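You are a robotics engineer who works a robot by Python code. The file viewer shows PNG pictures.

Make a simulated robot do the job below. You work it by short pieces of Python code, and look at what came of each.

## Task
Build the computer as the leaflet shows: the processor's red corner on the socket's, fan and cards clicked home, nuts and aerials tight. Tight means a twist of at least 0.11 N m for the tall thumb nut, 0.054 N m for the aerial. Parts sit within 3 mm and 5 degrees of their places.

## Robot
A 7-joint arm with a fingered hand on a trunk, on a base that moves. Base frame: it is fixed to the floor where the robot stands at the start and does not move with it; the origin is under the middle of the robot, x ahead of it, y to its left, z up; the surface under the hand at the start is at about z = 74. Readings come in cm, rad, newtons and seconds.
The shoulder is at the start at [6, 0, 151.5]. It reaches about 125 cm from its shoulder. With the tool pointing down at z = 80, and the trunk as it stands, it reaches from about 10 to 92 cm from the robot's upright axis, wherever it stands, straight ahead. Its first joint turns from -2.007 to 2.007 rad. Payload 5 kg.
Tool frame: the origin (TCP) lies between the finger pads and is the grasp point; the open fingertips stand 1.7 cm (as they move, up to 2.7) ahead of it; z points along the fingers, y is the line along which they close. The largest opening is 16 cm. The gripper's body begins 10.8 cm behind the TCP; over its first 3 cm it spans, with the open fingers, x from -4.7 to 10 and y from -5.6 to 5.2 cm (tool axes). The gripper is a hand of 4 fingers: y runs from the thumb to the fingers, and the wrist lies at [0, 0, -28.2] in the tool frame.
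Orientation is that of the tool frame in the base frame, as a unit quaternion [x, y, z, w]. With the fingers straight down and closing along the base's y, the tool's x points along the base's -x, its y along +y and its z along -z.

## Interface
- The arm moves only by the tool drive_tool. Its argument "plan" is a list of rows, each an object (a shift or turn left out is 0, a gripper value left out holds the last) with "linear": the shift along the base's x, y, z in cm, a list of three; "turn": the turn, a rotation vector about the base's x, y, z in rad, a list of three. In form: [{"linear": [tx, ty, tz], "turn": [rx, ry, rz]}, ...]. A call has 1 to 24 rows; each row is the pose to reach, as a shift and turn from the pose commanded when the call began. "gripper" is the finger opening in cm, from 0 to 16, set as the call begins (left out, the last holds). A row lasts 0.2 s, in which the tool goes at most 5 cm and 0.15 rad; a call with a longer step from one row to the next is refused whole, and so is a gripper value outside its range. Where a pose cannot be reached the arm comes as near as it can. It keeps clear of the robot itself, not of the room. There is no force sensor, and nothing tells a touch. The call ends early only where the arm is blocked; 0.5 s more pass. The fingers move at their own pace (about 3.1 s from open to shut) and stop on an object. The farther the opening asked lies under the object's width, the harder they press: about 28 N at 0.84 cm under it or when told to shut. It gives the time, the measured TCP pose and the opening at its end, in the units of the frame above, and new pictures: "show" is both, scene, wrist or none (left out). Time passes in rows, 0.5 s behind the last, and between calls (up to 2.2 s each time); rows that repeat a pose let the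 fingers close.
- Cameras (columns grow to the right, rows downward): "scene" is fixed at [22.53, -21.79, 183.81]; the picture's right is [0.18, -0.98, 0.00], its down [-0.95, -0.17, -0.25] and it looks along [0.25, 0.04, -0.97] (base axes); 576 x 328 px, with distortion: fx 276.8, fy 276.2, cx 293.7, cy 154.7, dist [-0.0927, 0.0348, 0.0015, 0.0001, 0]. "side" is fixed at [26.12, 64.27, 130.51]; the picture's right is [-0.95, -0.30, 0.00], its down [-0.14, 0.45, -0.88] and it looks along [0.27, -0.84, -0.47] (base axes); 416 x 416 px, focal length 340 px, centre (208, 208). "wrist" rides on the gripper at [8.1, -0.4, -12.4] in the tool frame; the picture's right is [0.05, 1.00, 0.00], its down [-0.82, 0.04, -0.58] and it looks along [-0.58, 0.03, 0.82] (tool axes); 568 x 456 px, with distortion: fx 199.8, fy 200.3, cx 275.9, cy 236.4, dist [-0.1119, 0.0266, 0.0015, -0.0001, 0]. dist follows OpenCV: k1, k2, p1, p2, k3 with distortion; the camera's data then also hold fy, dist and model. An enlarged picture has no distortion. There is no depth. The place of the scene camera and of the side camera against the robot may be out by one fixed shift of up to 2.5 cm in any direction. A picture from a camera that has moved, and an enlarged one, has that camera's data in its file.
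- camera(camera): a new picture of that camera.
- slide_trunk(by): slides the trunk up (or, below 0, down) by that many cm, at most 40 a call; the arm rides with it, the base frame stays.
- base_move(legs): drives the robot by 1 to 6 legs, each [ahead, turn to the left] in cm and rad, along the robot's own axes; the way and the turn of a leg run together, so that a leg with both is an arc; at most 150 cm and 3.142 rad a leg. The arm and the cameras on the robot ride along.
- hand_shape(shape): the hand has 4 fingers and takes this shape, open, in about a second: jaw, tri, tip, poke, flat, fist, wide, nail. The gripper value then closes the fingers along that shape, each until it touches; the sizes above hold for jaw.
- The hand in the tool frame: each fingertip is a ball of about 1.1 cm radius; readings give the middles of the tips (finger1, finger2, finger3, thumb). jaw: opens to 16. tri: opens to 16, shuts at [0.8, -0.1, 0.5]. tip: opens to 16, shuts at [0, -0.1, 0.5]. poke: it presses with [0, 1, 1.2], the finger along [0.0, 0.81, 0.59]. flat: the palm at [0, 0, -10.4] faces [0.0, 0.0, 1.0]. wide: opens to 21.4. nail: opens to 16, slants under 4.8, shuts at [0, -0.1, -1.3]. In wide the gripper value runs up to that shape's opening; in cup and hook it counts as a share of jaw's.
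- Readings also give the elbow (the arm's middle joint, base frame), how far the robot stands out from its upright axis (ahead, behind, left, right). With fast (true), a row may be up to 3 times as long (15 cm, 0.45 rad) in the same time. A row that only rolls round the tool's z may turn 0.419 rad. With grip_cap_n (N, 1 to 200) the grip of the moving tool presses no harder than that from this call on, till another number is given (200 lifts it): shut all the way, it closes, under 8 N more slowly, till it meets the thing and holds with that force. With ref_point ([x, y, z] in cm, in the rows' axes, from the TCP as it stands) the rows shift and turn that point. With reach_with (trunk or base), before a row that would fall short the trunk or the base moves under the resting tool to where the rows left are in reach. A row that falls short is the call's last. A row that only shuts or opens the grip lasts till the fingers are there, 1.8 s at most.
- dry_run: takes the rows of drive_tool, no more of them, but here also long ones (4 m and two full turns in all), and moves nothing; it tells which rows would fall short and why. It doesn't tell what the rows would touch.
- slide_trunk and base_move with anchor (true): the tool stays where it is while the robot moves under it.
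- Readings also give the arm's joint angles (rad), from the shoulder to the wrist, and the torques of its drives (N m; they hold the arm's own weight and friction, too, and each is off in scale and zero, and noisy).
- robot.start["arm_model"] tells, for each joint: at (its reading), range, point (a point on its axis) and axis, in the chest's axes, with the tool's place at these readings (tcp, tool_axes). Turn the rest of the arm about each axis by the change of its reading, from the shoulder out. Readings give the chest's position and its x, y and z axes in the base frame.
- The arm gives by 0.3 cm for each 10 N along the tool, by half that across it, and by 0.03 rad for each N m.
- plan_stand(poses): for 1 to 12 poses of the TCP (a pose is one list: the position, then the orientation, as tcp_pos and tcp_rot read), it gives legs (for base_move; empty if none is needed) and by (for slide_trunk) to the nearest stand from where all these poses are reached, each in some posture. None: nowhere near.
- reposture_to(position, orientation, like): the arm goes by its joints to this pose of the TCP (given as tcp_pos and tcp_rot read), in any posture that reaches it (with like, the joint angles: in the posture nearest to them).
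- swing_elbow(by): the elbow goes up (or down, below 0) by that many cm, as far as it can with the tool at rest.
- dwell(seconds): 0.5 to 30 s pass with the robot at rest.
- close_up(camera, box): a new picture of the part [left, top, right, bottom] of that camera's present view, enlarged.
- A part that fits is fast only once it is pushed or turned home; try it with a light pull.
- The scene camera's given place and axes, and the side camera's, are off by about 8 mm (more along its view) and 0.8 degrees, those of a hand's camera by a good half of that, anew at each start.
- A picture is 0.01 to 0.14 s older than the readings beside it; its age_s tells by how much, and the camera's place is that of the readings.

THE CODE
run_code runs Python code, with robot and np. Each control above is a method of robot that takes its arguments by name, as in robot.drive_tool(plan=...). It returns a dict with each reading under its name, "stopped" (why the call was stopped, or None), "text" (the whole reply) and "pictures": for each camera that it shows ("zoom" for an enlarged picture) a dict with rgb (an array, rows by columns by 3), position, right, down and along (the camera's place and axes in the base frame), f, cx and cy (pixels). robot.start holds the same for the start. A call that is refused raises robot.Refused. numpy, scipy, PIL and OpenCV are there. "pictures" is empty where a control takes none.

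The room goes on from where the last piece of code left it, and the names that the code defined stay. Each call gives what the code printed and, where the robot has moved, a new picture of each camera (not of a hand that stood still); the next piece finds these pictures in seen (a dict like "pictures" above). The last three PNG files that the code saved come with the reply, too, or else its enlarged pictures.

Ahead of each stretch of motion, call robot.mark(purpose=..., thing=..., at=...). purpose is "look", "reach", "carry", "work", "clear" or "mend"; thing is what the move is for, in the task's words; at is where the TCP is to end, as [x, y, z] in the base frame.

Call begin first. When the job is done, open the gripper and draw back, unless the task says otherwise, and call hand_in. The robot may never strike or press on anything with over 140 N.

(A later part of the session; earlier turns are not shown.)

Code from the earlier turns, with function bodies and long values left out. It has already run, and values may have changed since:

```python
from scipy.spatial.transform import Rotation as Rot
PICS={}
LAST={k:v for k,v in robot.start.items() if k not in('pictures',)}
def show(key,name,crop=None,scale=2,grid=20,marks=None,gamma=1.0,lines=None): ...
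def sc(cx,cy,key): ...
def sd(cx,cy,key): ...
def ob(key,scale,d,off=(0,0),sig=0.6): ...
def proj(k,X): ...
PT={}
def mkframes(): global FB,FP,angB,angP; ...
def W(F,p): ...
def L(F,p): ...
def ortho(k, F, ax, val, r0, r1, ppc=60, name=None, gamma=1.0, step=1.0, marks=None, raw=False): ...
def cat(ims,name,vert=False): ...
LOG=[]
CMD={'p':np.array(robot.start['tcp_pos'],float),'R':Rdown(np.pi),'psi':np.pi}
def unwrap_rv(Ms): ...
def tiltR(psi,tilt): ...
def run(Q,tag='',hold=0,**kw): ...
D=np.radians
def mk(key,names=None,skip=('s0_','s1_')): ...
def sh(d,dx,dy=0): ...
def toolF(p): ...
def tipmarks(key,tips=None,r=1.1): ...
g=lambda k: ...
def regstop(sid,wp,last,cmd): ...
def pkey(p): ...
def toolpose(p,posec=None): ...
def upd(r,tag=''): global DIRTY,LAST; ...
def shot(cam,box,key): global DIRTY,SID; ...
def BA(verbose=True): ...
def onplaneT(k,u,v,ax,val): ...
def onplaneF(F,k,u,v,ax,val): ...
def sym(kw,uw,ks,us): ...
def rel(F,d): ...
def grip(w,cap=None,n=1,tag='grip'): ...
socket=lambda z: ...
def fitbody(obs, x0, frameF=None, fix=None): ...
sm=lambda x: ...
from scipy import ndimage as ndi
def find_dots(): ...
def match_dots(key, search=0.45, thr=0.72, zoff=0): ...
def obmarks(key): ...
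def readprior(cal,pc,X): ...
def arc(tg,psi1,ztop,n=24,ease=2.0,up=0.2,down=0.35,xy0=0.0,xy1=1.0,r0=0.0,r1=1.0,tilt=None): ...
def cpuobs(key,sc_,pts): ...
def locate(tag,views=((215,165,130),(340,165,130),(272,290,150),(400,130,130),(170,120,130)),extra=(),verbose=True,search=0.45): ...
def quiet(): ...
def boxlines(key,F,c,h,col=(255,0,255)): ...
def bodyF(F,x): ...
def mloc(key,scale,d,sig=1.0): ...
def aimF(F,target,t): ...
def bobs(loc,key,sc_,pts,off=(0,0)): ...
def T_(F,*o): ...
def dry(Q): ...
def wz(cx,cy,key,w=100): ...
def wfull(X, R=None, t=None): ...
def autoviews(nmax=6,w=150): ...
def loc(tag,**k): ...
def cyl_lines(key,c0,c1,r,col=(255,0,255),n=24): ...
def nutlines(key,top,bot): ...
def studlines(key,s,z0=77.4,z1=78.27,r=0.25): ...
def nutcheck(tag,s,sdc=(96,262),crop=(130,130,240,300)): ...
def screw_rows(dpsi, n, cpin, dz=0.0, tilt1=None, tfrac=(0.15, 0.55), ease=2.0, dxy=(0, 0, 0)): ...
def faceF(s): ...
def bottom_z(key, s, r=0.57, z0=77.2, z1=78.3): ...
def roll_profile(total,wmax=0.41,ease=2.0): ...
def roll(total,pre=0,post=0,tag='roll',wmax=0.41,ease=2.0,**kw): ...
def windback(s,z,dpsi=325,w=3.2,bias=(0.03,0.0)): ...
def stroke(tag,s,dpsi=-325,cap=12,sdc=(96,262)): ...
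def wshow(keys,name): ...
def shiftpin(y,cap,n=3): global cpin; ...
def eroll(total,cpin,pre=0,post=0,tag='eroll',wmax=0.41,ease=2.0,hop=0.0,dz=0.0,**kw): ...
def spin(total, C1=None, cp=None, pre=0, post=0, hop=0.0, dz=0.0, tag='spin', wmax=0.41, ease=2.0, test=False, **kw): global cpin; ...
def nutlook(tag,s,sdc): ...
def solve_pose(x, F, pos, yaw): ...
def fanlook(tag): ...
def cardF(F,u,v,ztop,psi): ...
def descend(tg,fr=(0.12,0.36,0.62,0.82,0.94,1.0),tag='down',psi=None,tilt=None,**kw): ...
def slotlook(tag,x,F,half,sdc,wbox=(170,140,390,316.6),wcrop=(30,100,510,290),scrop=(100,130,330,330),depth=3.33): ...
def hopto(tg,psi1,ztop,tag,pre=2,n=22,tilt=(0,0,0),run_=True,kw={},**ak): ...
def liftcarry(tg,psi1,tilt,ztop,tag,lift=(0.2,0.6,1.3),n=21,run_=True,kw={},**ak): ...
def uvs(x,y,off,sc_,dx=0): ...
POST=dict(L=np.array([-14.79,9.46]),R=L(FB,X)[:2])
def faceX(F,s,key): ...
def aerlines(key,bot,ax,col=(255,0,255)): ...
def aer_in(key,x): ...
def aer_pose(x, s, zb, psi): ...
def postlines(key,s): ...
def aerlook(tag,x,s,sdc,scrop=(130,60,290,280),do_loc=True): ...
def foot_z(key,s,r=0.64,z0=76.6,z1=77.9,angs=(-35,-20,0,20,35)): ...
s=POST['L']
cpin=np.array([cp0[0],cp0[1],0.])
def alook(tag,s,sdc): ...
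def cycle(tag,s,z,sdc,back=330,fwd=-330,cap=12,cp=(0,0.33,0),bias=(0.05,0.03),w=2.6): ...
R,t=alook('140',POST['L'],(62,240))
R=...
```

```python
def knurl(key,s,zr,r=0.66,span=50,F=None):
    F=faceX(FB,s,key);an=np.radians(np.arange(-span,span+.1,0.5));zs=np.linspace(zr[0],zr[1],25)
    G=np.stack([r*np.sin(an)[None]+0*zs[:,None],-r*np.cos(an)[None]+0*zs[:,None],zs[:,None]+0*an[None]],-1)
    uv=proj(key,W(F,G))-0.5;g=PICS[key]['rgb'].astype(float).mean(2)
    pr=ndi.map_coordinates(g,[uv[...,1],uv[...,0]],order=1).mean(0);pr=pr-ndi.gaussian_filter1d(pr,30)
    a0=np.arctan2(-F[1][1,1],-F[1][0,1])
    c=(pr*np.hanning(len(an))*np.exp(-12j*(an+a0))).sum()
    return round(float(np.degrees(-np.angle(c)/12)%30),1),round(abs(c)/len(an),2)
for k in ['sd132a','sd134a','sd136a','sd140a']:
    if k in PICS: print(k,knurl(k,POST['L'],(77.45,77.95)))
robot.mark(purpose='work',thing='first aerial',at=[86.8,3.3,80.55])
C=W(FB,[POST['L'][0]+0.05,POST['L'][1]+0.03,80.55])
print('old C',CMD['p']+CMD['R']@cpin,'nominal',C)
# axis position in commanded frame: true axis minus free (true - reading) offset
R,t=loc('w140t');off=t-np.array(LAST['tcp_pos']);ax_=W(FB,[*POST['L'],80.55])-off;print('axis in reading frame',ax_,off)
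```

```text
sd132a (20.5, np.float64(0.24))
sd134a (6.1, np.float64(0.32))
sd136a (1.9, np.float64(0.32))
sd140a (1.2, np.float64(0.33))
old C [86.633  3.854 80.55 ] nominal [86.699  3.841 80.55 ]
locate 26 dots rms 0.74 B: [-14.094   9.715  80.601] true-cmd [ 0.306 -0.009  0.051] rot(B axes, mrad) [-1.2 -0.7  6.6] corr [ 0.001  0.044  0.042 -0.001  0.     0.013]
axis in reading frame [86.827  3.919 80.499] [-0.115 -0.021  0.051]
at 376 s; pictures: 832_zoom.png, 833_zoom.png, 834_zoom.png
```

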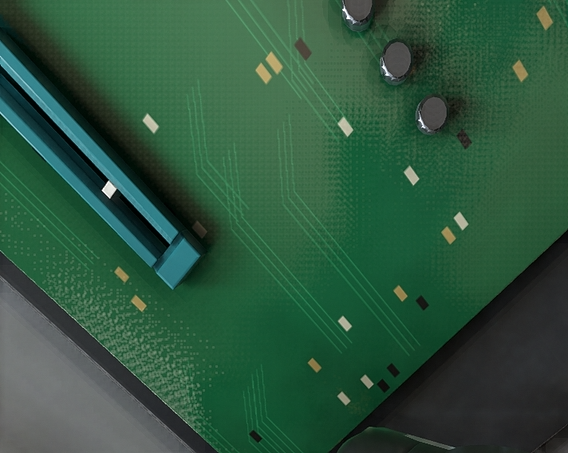

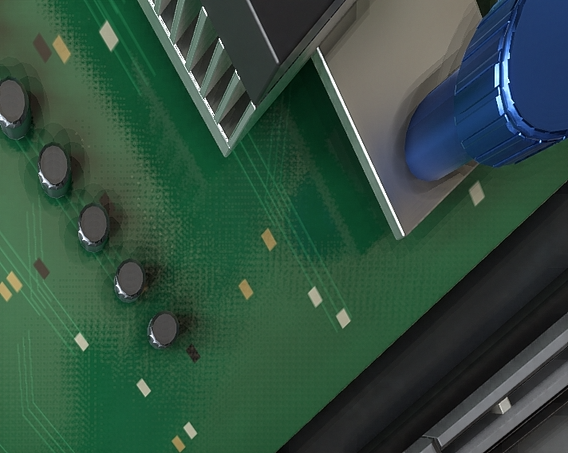

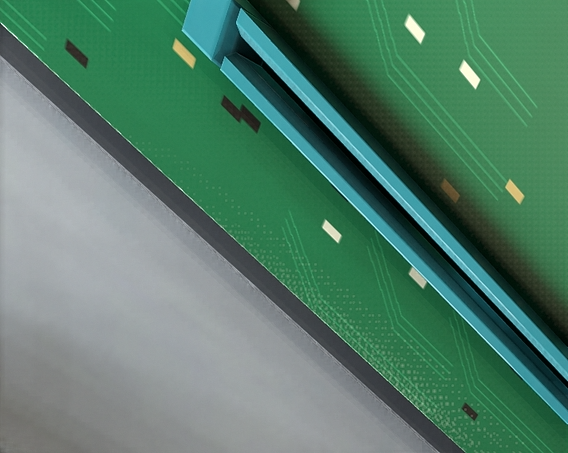

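```python
C1=np.array([86.90,3.92,80.55])
assert spin(D(-45),C1,cp=(0,0.58,0),pre=2,wmax=0.2,test=True)
spin(D(-45),C1,cp=(0,0.58,0),pre=2,wmax=0.2,tag='tighten aerial1',gripper=0,grip_cap_n=22)
R,t=alook('141',POST['L'],(62,240))
print(knurl('sd141a',POST['L'],(77.45,77.95)))
```

```text
7 rows
every row is in reach
7 rows
t 377.4 stop None tcp [86.35, 3.43, 80.58] err [-0.14 -0.08  0.03] rot err [ 0.004  0.005 -0.001] psi 135.0 gap 0.0
  tips [[2.98, -0.22, 0.16], [-0.02, 2.14, 0.74], [-2.93, -0.23, 0.31], [0.0, -0.87, 0.31]] 
  q [-0.41, 1.869, -0.988, 0.817, -1.752, -0.953, 1.918] tau [-2.99, -56.16, -5.17, -1.55, 1.16, 0.92, -0.13] chest [0.11, 0.04, 151.91]
locate 56 dots rms 1.02 B: [-14.055   9.484  80.599] true-cmd [ 0.301 -0.084  0.049] rot(B axes, mrad) [-5.5 -1.   9.5] corr [-0.065  0.155  0.052 -0.001 -0.002  0.011]
foot 77.05 axis in tool [0.031 0.736 0.499]
(18.0, np.float64(0.43))
at 377 s; pictures: scene, wrist, side, a.png
```

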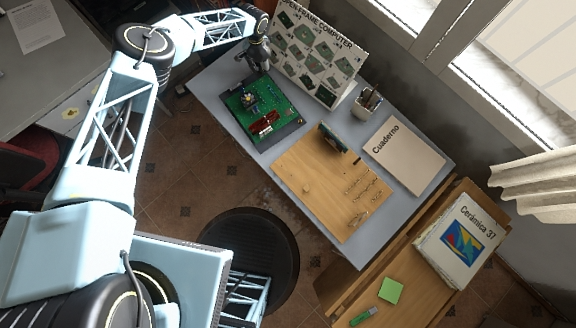

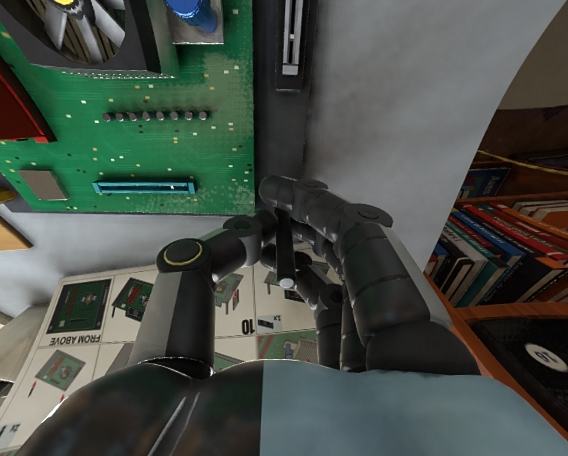

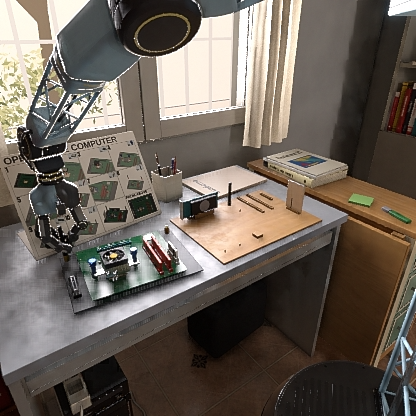

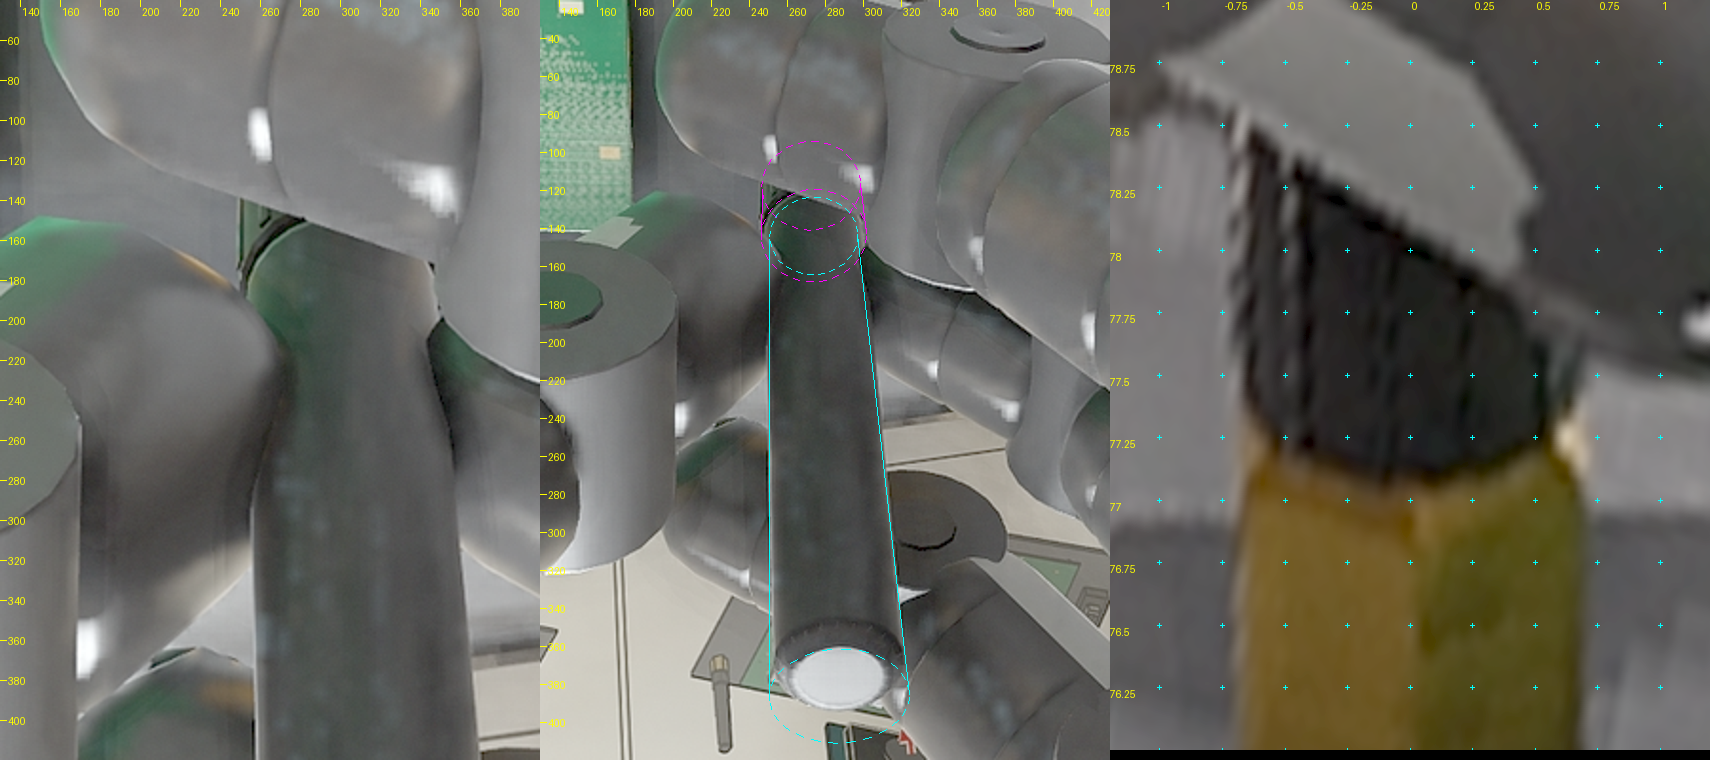

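```python
print(knurl('sd140a',POST['L'],(77.35,77.65)),knurl('sd141a',POST['L'],(77.35,77.65)))
assert spin(D(-50),wmax=0.2,test=True)
spin(D(-50),wmax=0.2,tag='tighten aerial1')
R,t=alook('142',POST['L'],(62,240))
print(knurl('sd142a',POST['L'],(77.45,77.95)),knurl('sd142a',POST['L'],(77.35,77.65)))
```

```text
(1.3, np.float64(0.32)) (19.5, np.float64(0.21))
6 rows
every row is in reach
6 rows
t 378.9 stop None tcp [86.21, 3.34, 80.57] err [-0.112 -0.631  0.02 ] rot err [-0.008  0.003 -0.003] psi 85.0 gap 0.0
  tips [[2.98, -0.22, 0.16], [0.02, 1.91, 0.69], [-2.93, -0.23, 0.31], [0.0, -0.87, 0.31]] 
  q [-0.429, 1.883, -1.025, 0.826, -1.716, -0.965, 2.798] tau [-9.93, -58.51, -3.03, -7.18, 3.19, 0.52, -0.23] chest [-0.08, -0.08, 152.02]
locate 42 dots rms 0.48 B: [-14.      9.349  80.598] true-cmd [0.573 0.221 0.048] rot(B axes, mrad) [-1.2 -5.2  3. ] corr [ 0.055  0.221 -0.066  0.004  0.001  0.008]
foot 77.05 axis in tool [0.547 0.584 0.496]
(20.9, np.float64(0.31)) (20.4, np.float64(0.3))
at 379 s; pictures: scene, wrist, side, a.png
```

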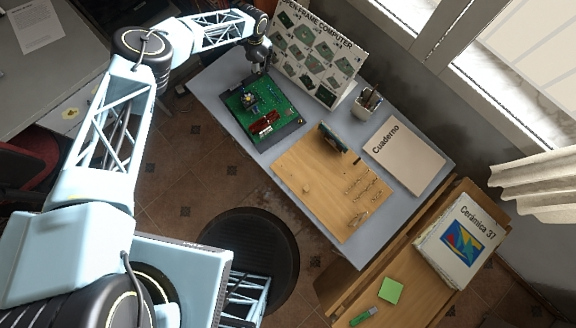

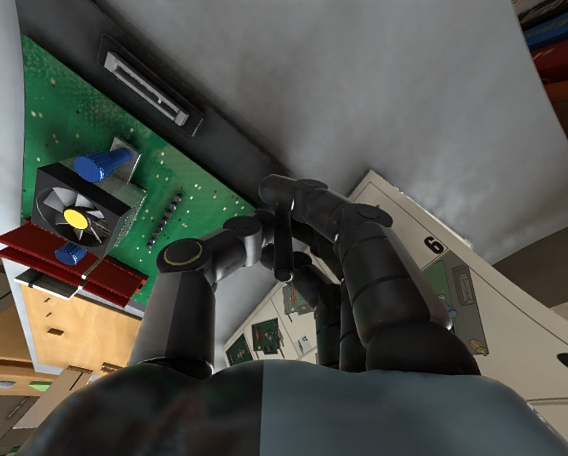

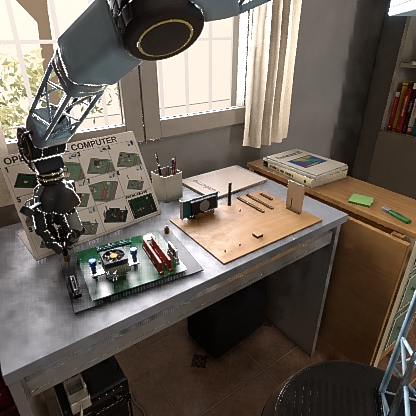

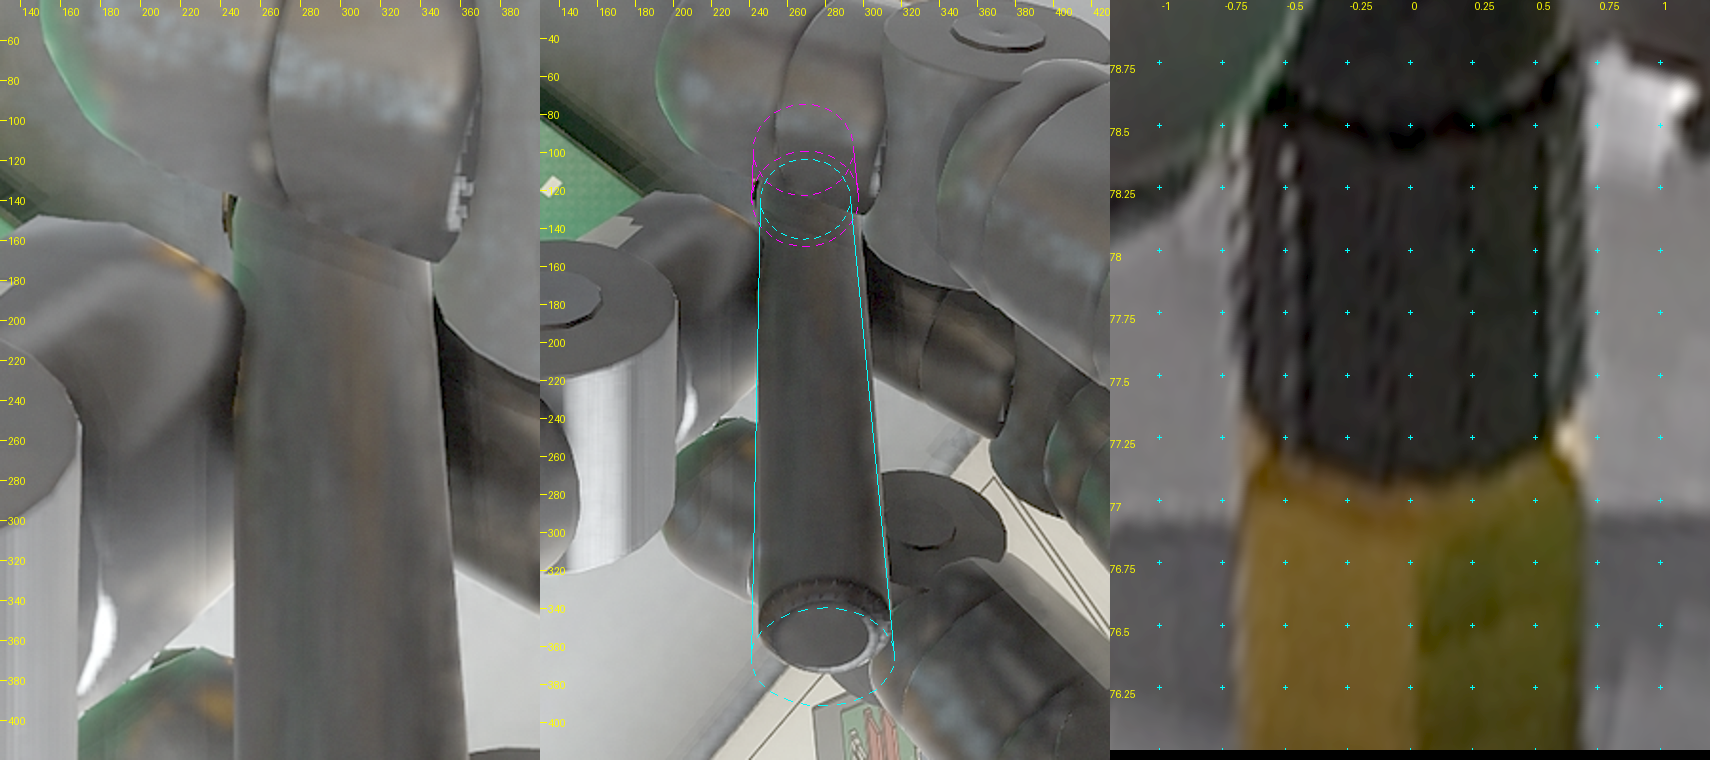

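```python
print(L(FP,PT['aer1']),L(FP,PT['aer2']),L(FP,PT['gpu_tr']),L(FB,PT['postR']))
sc(345,165,'sc143a');sd(222,197,'sd143a');sc(325,135,'sc143b');sd(197,205,'sd143b')
b=W(FP,[1.96,11.41,74.78])
cat([show('sc143a',None,scale=1.6,gamma=0.7,lines=aerlines('sc143a',b,np.array([0,0,1.]))),show('sd143a',None,scale=2,gamma=0.7,lines=aerlines('sd143a',b,np.array([0,0,1.])))],'a.png')
```

```text
[ 1.962 11.407 83.878] [ 1.959  5.453 83.879] [-3.542 11.525 81.809] [14.733  9.514 77.901]
at 379 s; pictures: a.png
```

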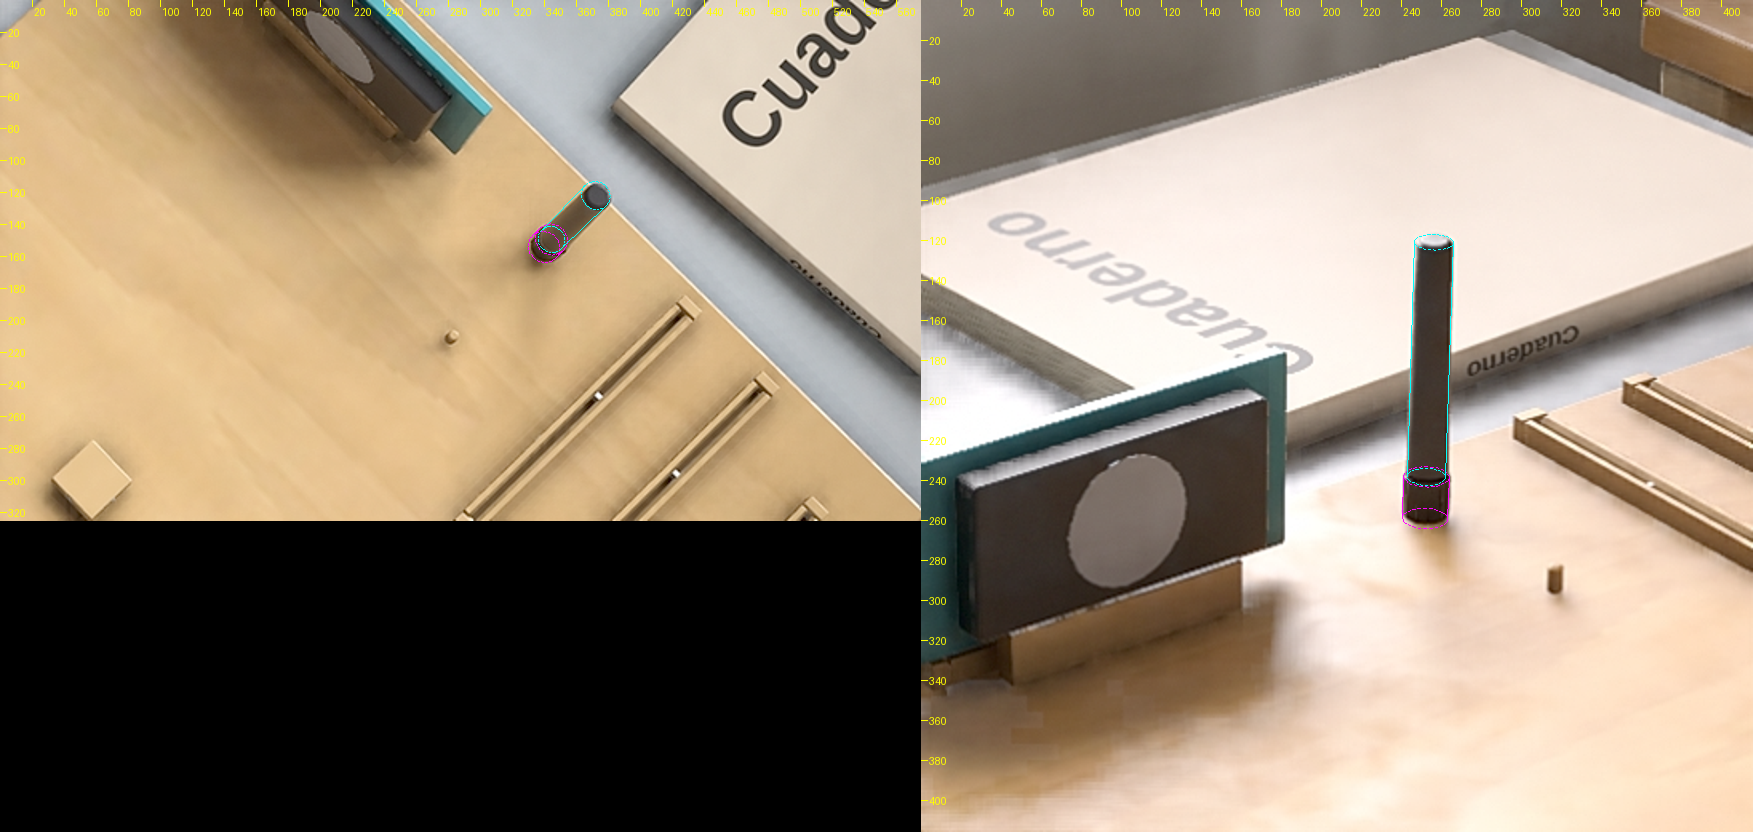

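```python
sc(368,102,'sc143c');sd(167,180,'sd143c')
cat([show('sc143c',None,scale=1.6,gamma=0.7),show('sd143c',None,scale=2,gamma=0.7)],'a.png')
psiP2=D(233.24);tlA=np.array([-0.12,0,0]);cpA=np.array([0,0.1,0.5])
gA2=W(FP,[1.96,11.41,79.05])-tiltR(psiP2,tlA)@cpA
tg=gA2+[0,0,7.2]
def path_rows(p1,psi1,tilt1,n,xy,zk,rr,tt=None,pre=0):
    # xy, rr: (first row, last row) of the level travel and of the roll ; zk: list of (row, z) keys
    p0=CMD['p'].copy();psi0=CMD['psi'];t0=CMD['tilt'].copy();tilt1=np.array(tilt1,float);tt=rr if tt is None else tt
    def prof(a,b,e):
        m=b-a;v=np.minimum(1,np.minimum(np.arange(m)+1,m-np.arange(m))/e);return np.r_[np.zeros(a),np.cumsum(v)/v.sum(),np.ones(n-b)]
    h=prof(*xy,4.0);r=prof(*rr,2.0);t_=prof(*tt,3.0)
    zk=[(0,p0[2])]+list(zk);z=np.zeros(n)
    for (a,za),(b,zb) in zip(zk[:-1],zk[1:]):
        for i in range(a,b): z[i]=za+(zb-za)*sm((i+1-a)/(b-a))
    Q=np.c_[p0[:2]+np.outer(h,(p1-p0)[:2]),z,psi0+(psi1-psi0)*r,t0+np.outer(t_,tilt1-t0)]
    if pre: Q=np.r_[[np.r_[p0,psi0,t0]]*pre,Q]
    Rs=[CMD['R']]+[tiltR(q[3],q[4:]) for q in Q];P=np.r_[[p0],Q[:,:3]]
    print(len(Q),'rows; max step %.2f cm %.3f rad'%(np.linalg.norm(np.diff(P,axis=0),axis=1).max(),max(Rot.from_matrix(a.T@b).magnitude() for a,b in zip(Rs[:-1],Rs[1:]))))
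    return Q
Q=path_rows(tg,psiP2,tlA,22,(4,22),[(5,89.0),(17,89.0),(22,tg[2])],(2,22),(8,22),pre=2)
print(np.round(np.c_[L(FB,Q[:,:3]),np.degrees(Q[:,3])],1));dry(Q)
```

```text
24 rows; max step 3.86 cm 0.137 rad
[[-14.6   9.1  80.6  85. ]
 [-14.6   9.1  80.6  85. ]
 [-14.6   9.1  81.4  85. ]
 [-14.6   9.1  83.5  85. ]
 [-14.6   9.1  86.   88.9]
 [-14.6   9.1  88.1  96.7]
 [-13.6   9.3  89.  104.5]
 [-11.7   9.5  89.  112.3]
 [ -8.9   9.9  89.  120.1]
 [ -5.1  10.5  89.  127.9]
 [ -1.3  11.   89.  135.7]
 [  2.4  11.5  89.  143.5]
 [  6.2  12.1  89.  151.3]
 [ 10.   12.6  89.  159.1]
 [ 13.8  13.1  89.  166.9]
 [ 17.6  13.6  89.  174.7]
 [ 21.3  14.2  89.  182.5]
 [ 25.1  14.7  89.  190.3]
 [ 28.9  15.2  89.  198.1]
 [ 32.7  15.8  88.8 205.9]
 [ 36.5  16.3  88.2 213.7]
 [ 39.3  16.7  87.5 221.5]
 [ 41.2  17.   87.  229.3]
 [ 42.1  17.1  86.7 233.2]]
every row is in reach
at 379 s; pictures: scene, wrist, side, a.png
```

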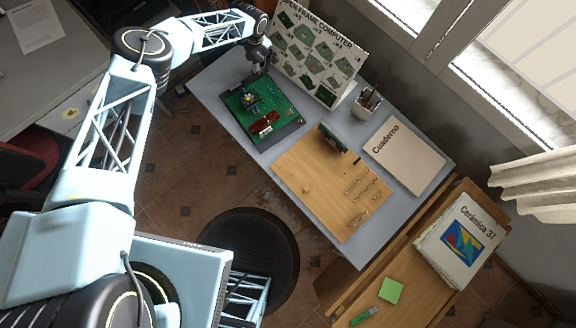

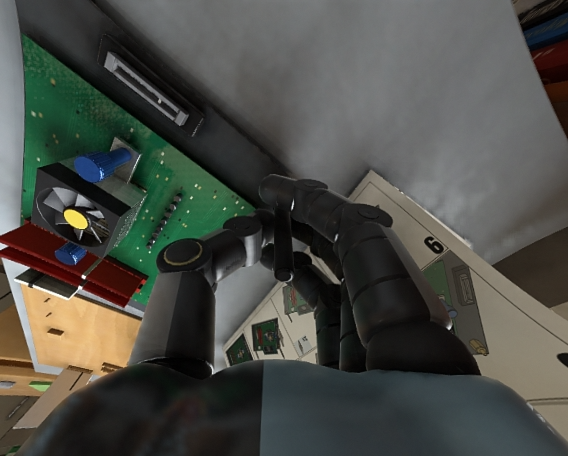

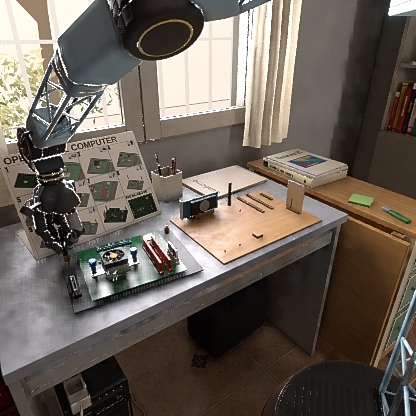

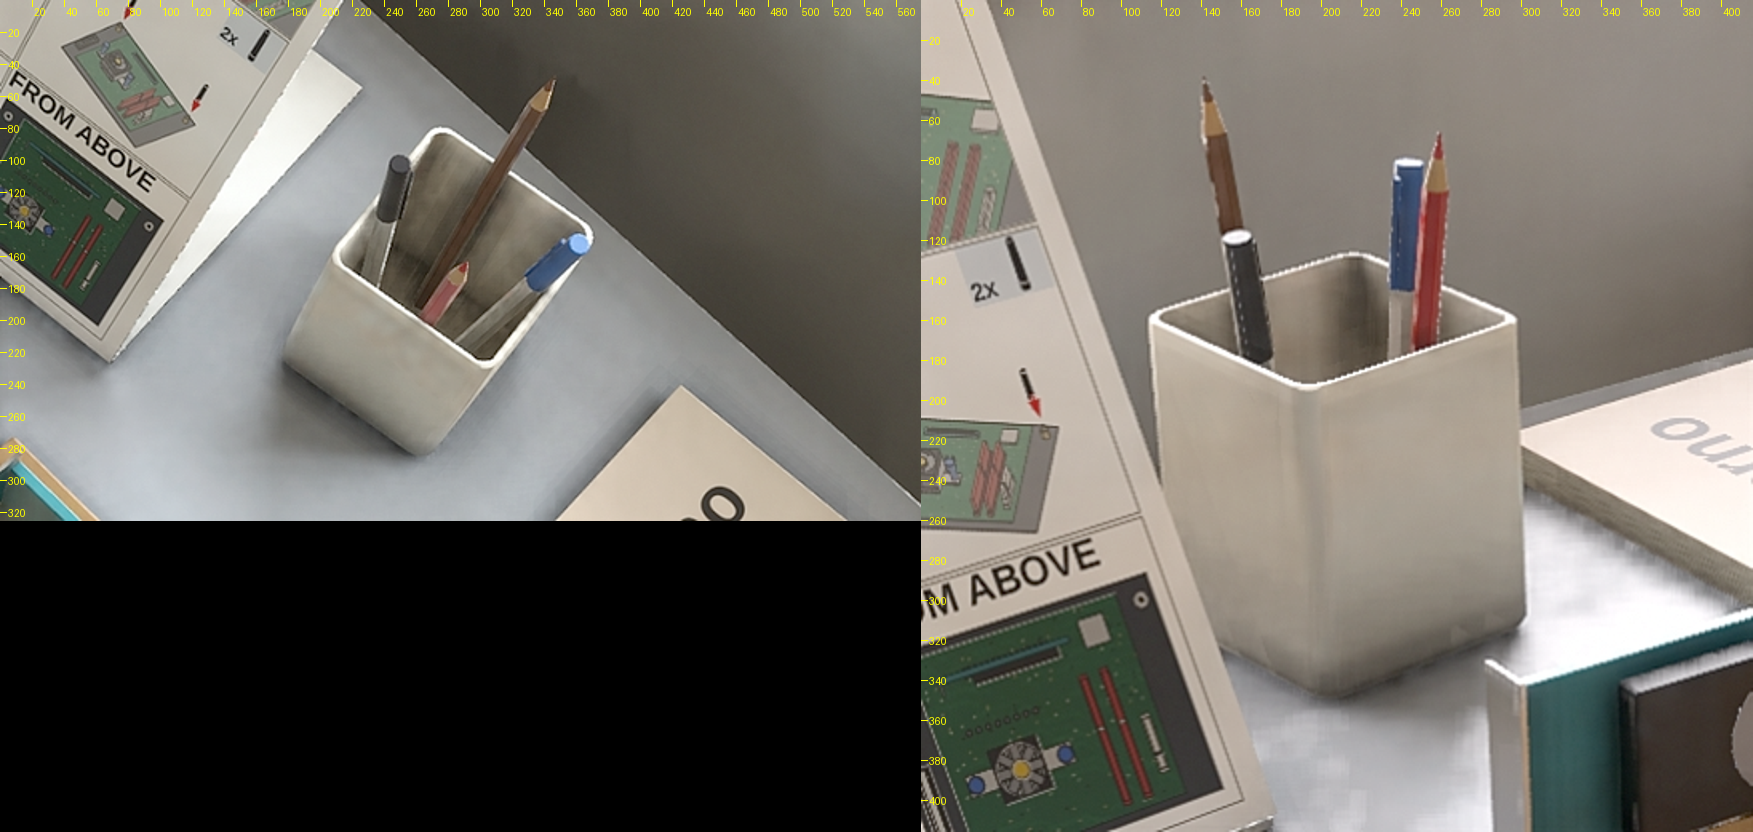

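```python
print('pens in B',T_(FB,('sc143c',400,163,1.6),('sd143c',319,237,2)),T_(FB,('sc143c',466,263,1.6),('sd143c',518,133,2)))
pen=T_(FB,('sc143c',400,163,1.6),('sd143c',319,237,2));assert pen[1]>26
Q=path_rows(tg,psiP2,tlA,22,(4,22),[(5,89.4),(15,89.4),(22,tg[2])],(2,22),(8,22),pre=2)
assert dry(Q)
robot.mark(purpose='reach',thing='second aerial',at=[float(x) for x in gA2])
run(Q,'above aerial2',gripper=2.9)
shot('wrist',[175,95,375,255.6],'w144a');sd(228,190,'sd144a');sd(62,228,'sd144b')
b=W(FP,[1.96,11.41,74.85]);bl=W(FB,[*POST['L'],77.05]);ez=np.array([0,0,1.])
cat([show('w144a',None,scale=1.6,gamma=0.7,lines=aerlines('w144a',b,ez)),show('sd144a',None,crop=(100,0,330,416),scale=1.8,gamma=0.7,lines=aerlines('sd144a',b,ez)+tipmarks('sd144a')),show('sd144b',None,crop=(100,0,330,416),scale=1.8,gamma=0.7,lines=aerlines('sd144b',bl,ez))],'a.png')
print(knurl('sd144b',POST['L'],(77.45,78.2)),foot_z('sd144b',POST['L']))
```

```text
pens in B [22.32  33.457 88.419] [27.949 31.188 91.384]
24 rows; max step 3.86 cm 0.137 rad
every row is in reach
t 385.2 stop None tcp [53.16, -42.6, 86.85] err [ 0.26  -0.058  0.116] rot err [ 0.001  0.001 -0.001] psi 233.2 gap 2.81
  tips [[3.05, 2.57, 0.63], [-0.02, 2.54, 0.57], [-2.95, 2.44, 0.57], [0.11, -2.67, 0.47]] 
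  q [0.051, 1.747, -0.998, 1.497, -1.527, -1.059, -0.942] tau [-0.54, -44.89, -9.53, 5.13, -0.41, -0.35, -0.13] chest [-0.07, -0.03, 151.62]
(21.4, np.float64(0.23)) 77.035
at 385 s; pictures: scene, wrist, side, a.png
```

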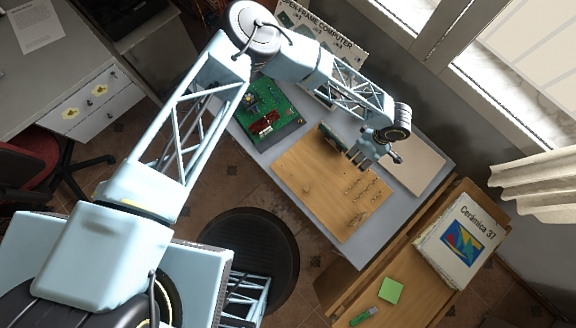

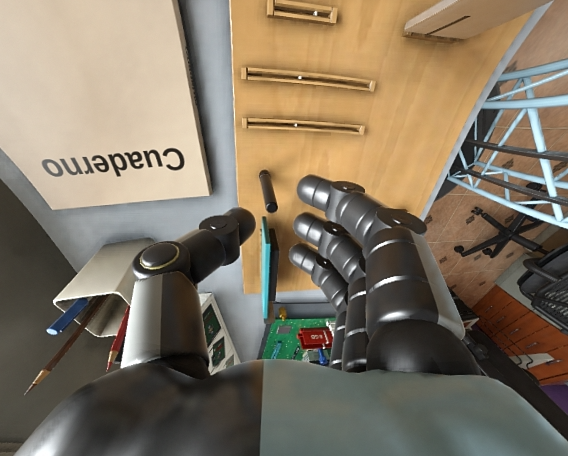

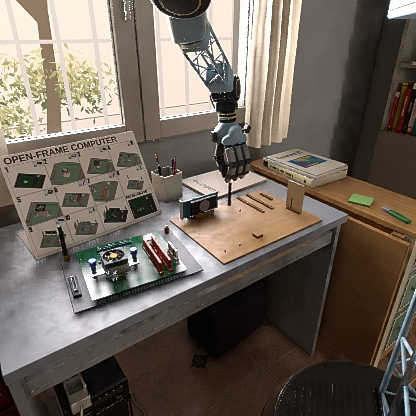

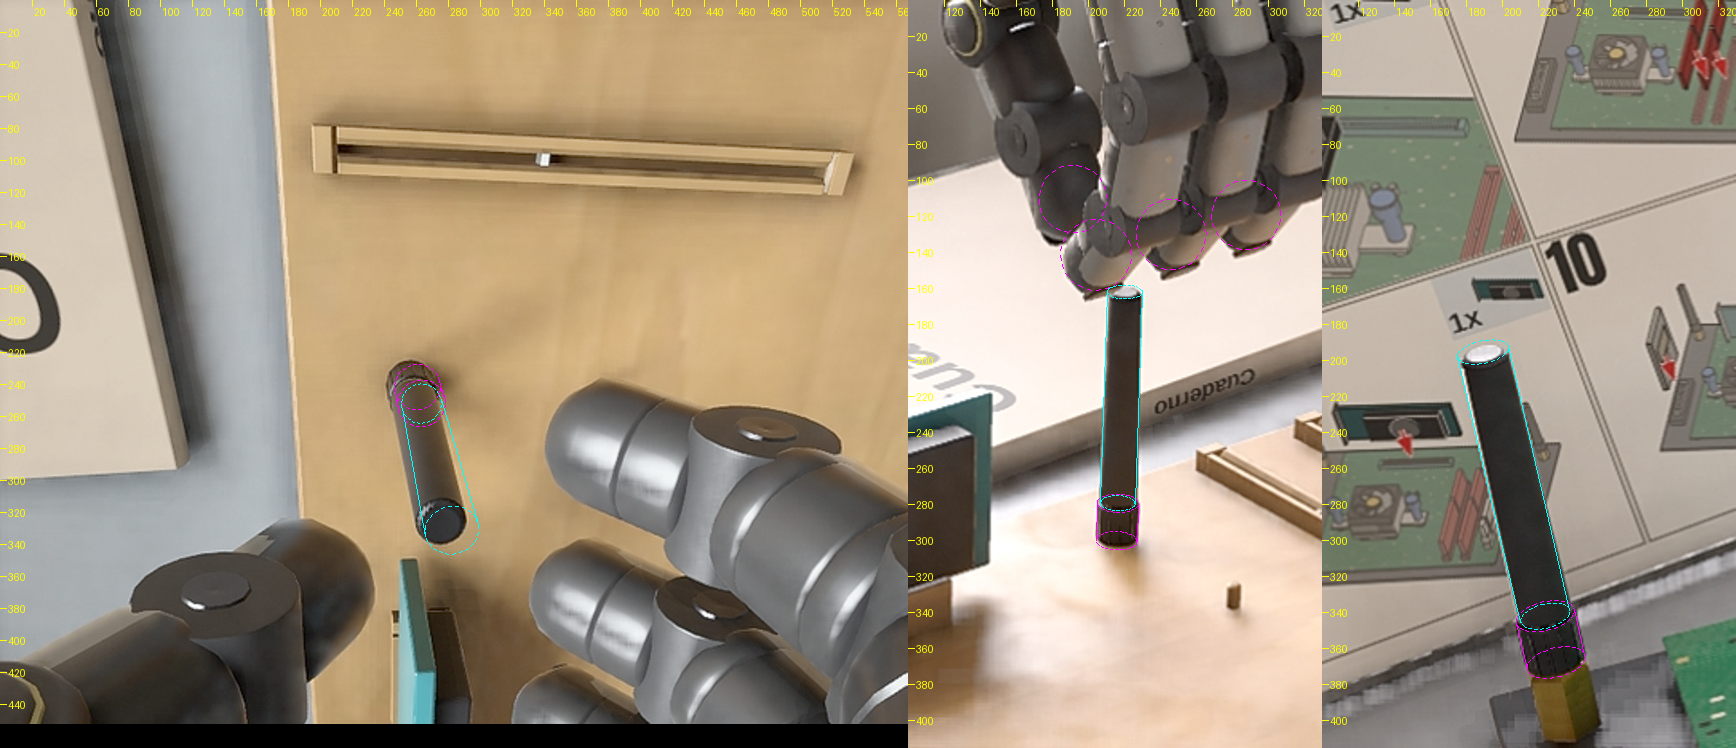

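```python
wz(272,195,'w144b',95);wz(300,100,'w144c',150);wz(275,270,'w144d',140);wz(470,45,'w144e',150);wz(300,30,'w144f',110)
cat([show('w144b',None,scale=1.6,gamma=0.7),show('w144c',None,scale=1.6,gamma=0.7)],'a.png')
cat([show('w144d',None,scale=1.6,gamma=0.7),show('w144e',None,scale=1.6,gamma=0.7)],'b.png')
```

```text
at 385 s; pictures: a.png, b.png
```

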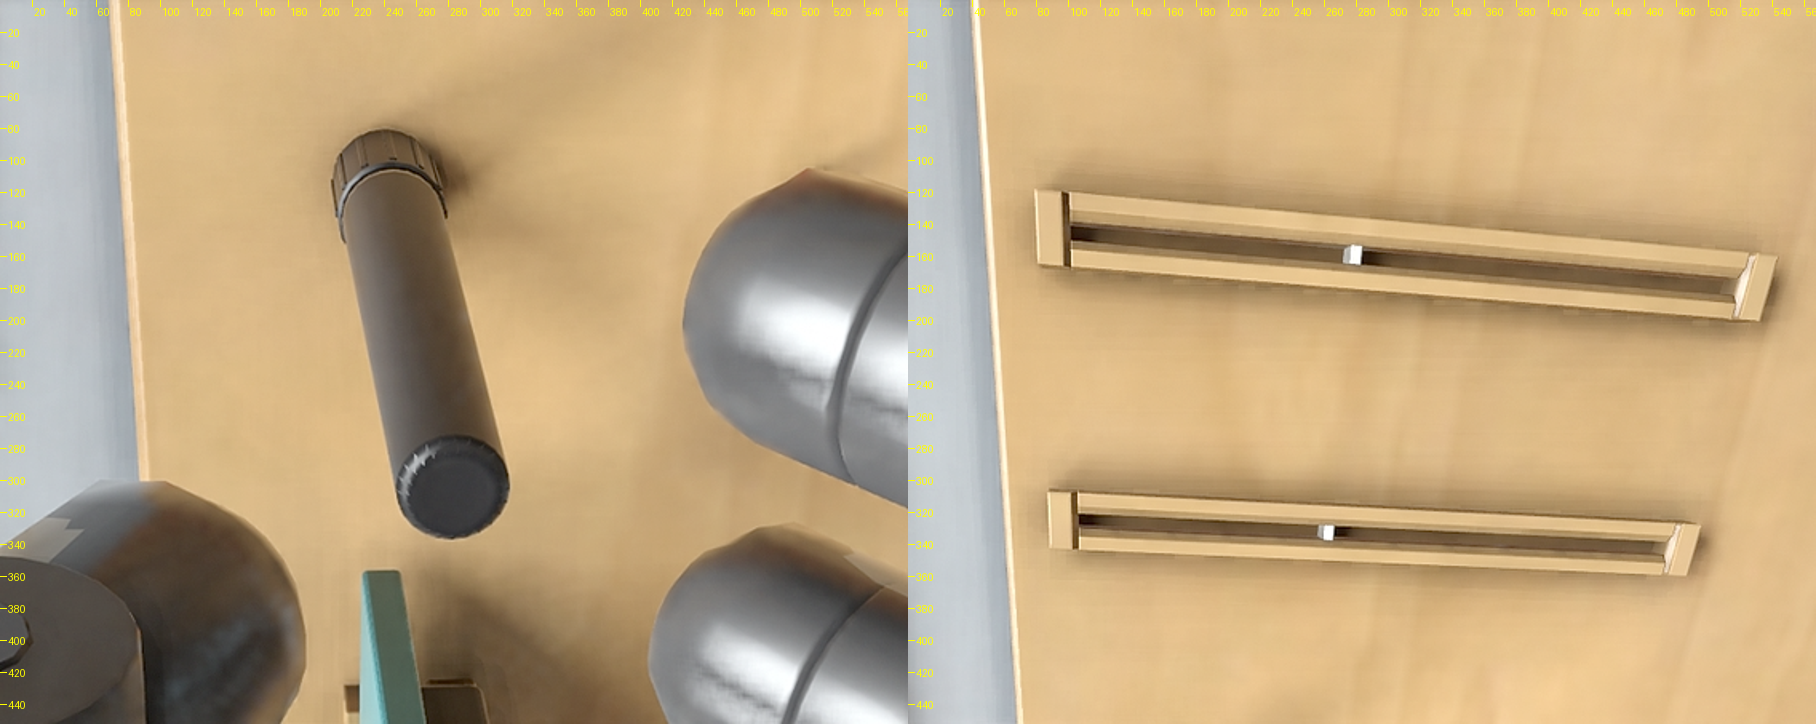

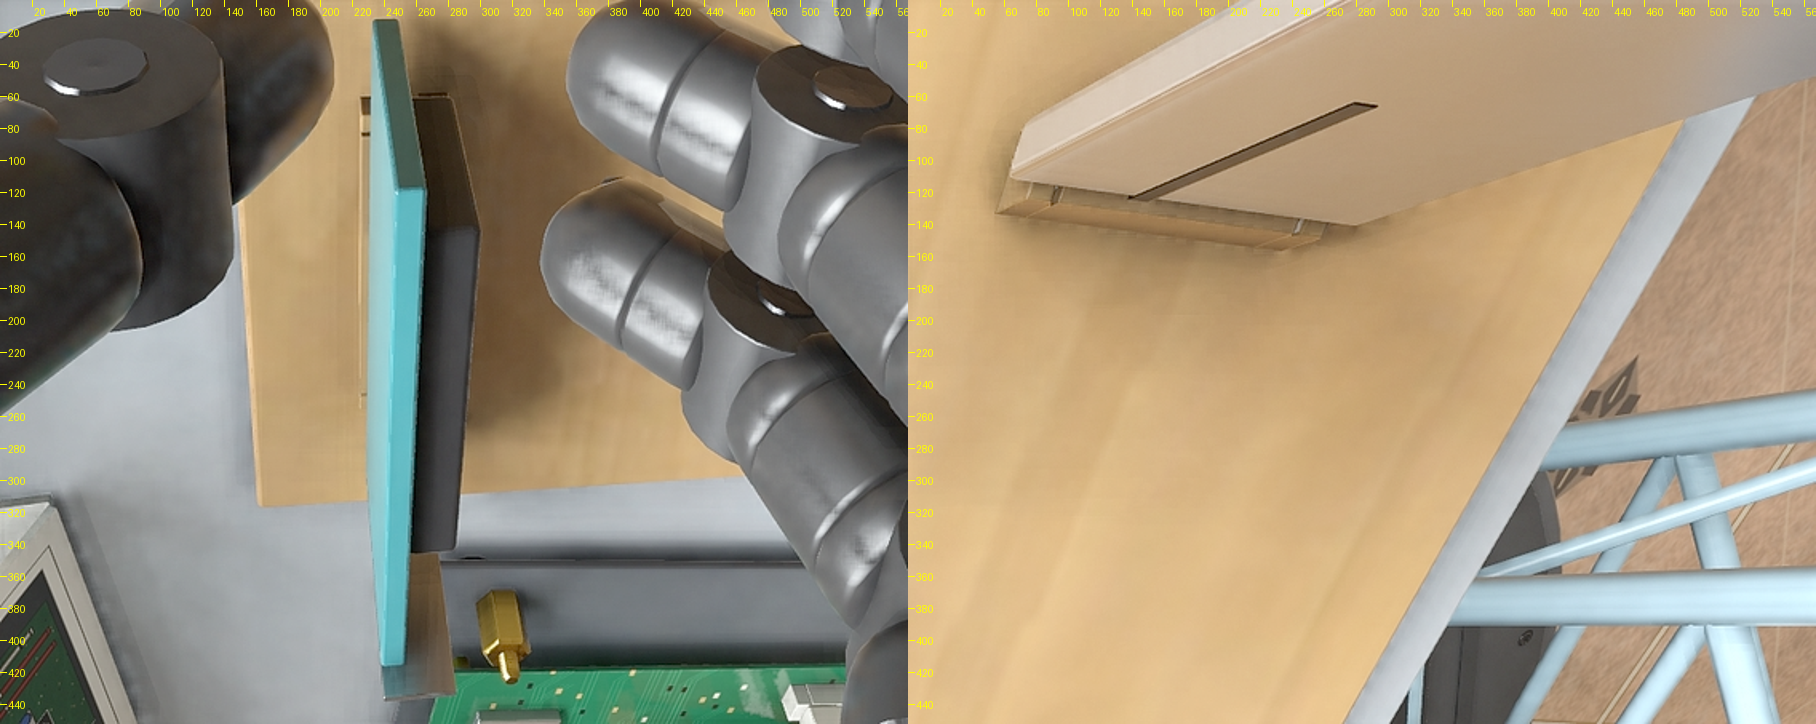

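```python
ob('w144c',1.6,{'hold1k':(1328-908,532),'hold2k':(1355-908,255)})
ob('w144d',1.6,{'postR':(511,678)},sig=1.5)
R,t=mloc('w144b',1.6,{'aer1':(455,493)})
off=t-CMD['p'];print(off, np.array(LAST['tcp_pos'])-CMD['p'])
print('aerial top in tool',(PT['aer1']-t)@R)
```

```text
mloc res [-0.3  0.2 -0.1 -0.5 -0.5  0.2  1.   0.3] corr [-0.118  0.161  0.162 -0.002 -0.001  0.   ] 
 P: [ 1.923 11.607 87.044] true-cmd [-0.037  0.038  0.31 ] rot [ 1.4 -4.3 -1.2]
[0.052 0.007 0.31 ] [ 0.26  -0.058  0.116]
aerial top in tool [ 0.025 -0.176  3.167]
at 385 s; pictures: none, as the robot has not moved
```

```python
descend(gA2+[-0.05,0,-0.15],fr=(0.08,0.26,0.5,0.72,0.89,0.97,1.0),tag='aerial2 down')
shot('wrist',[205,175,365,303.4],'w145a');wz(300,60,'w145c',150);wz(272,230,'w145b',95)
b=W(FP,[1.96,11.41,74.85])
cat([show('w145a',None,scale=1.6,gamma=0.7,lines=aerlines('w145a',b,ez)+tipmarks('w145a')),show('w145c',None,scale=1.6,gamma=0.7)],'a.png')
```

```text
t 386.9 stop None tcp [52.9, -42.65, 79.13] err [ 0.05  -0.108 -0.254] rot err [ 0.001  0.001 -0.001] psi 233.2 gap 2.81
  tips [[3.05, 2.57, 0.63], [-0.02, 2.54, 0.57], [-2.95, 2.44, 0.57], [0.11, -2.67, 0.47]] 
  q [0.098, 1.848, -0.956, 1.358, -1.503, -0.998, -0.895] tau [-0.72, -46.27, -8.39, 6.78, -0.07, -0.07, -0.21] chest [-0.07, -0.03, 151.62]
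at 387 s; pictures: scene, wrist, side, a.png
```

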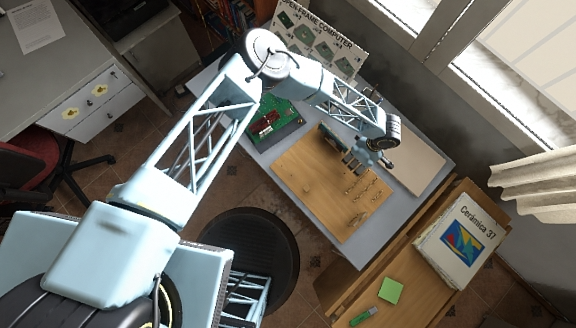

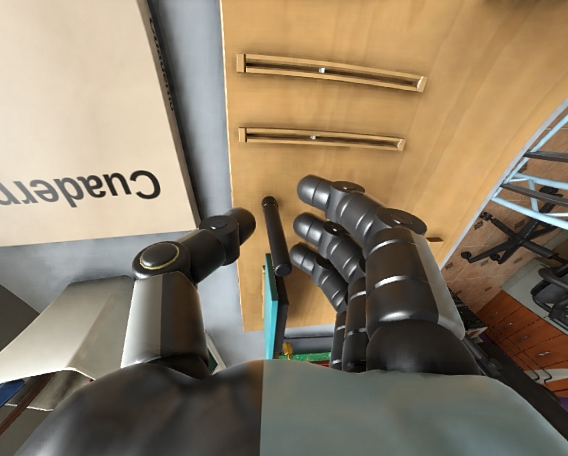

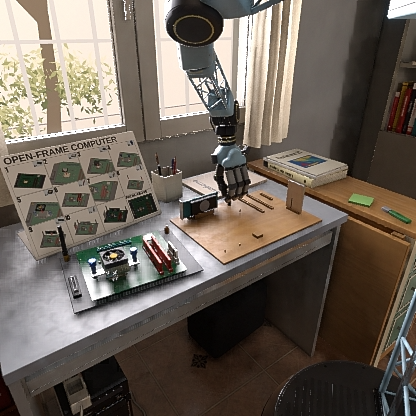

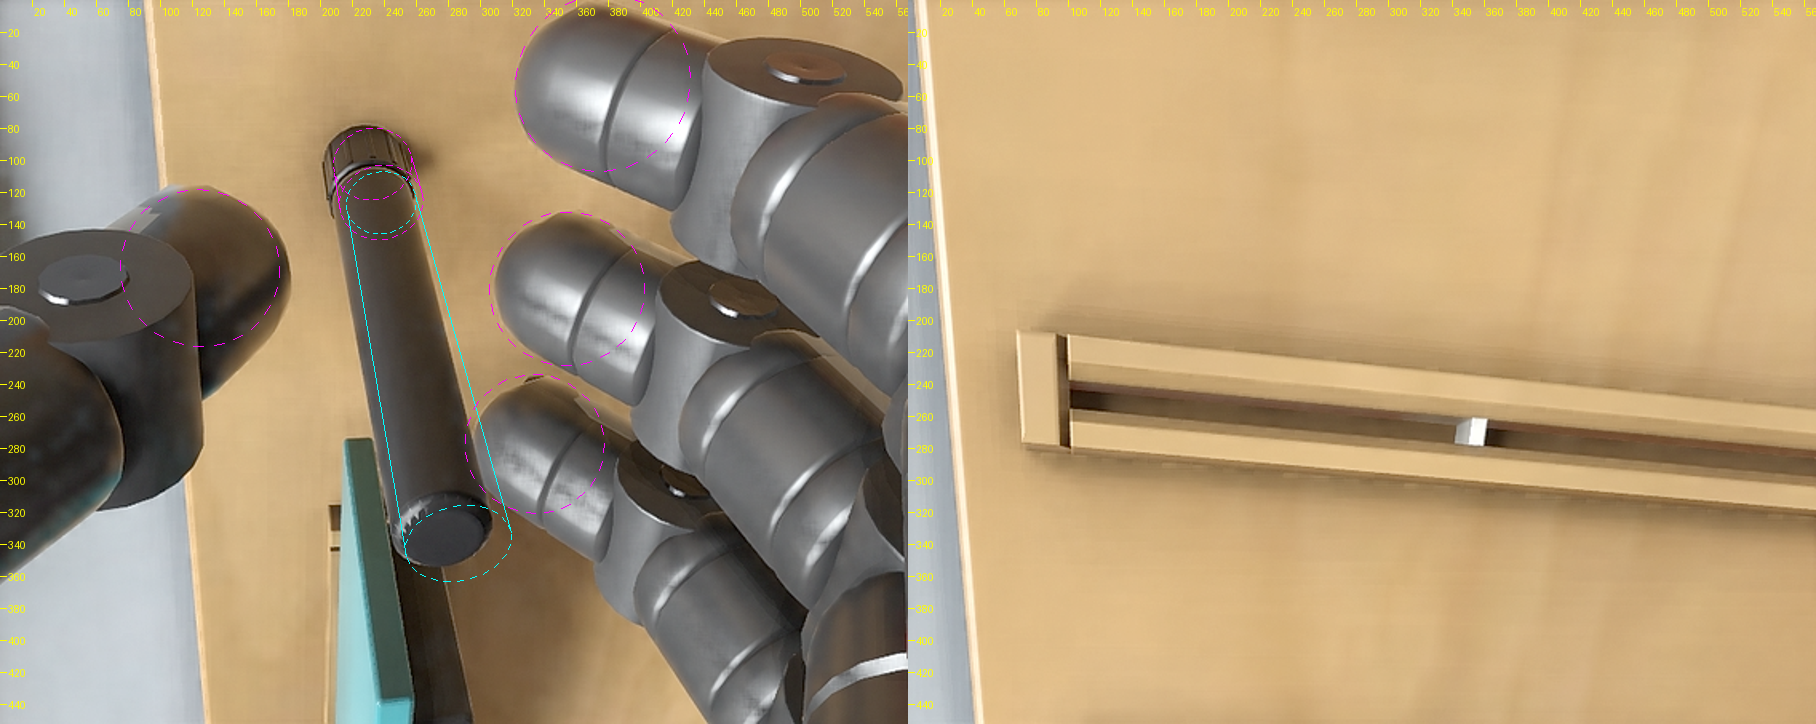

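```python
ob('w145c',1.6,{'hold2k':(1477-908,431)})
R,t=mloc('w145a',1.6,{'aer1':(443,536)})
print('pinch point in tool',(W(FP,[1.96,11.41,t[2]-0.5])-t)@R)
cat([show('w145a',None,scale=1.6,gamma=0.7,lines=aerlines('w145a',b,ez)+tipmarks('w145a'))],'a.png')
```

```text
mloc res [-0.2 -0.1  0.6  0.3] corr [-0.102  0.094  0.11  -0.001 -0.001  0.002] 
 P: [ 2.061 11.499 79.449] true-cmd [ 0.071 -0.03   0.065] rot [-0.3 -4.5  1.6]
pinch point in tool [-0.103  0.028  0.507]
at 387 s; pictures: a.png
```

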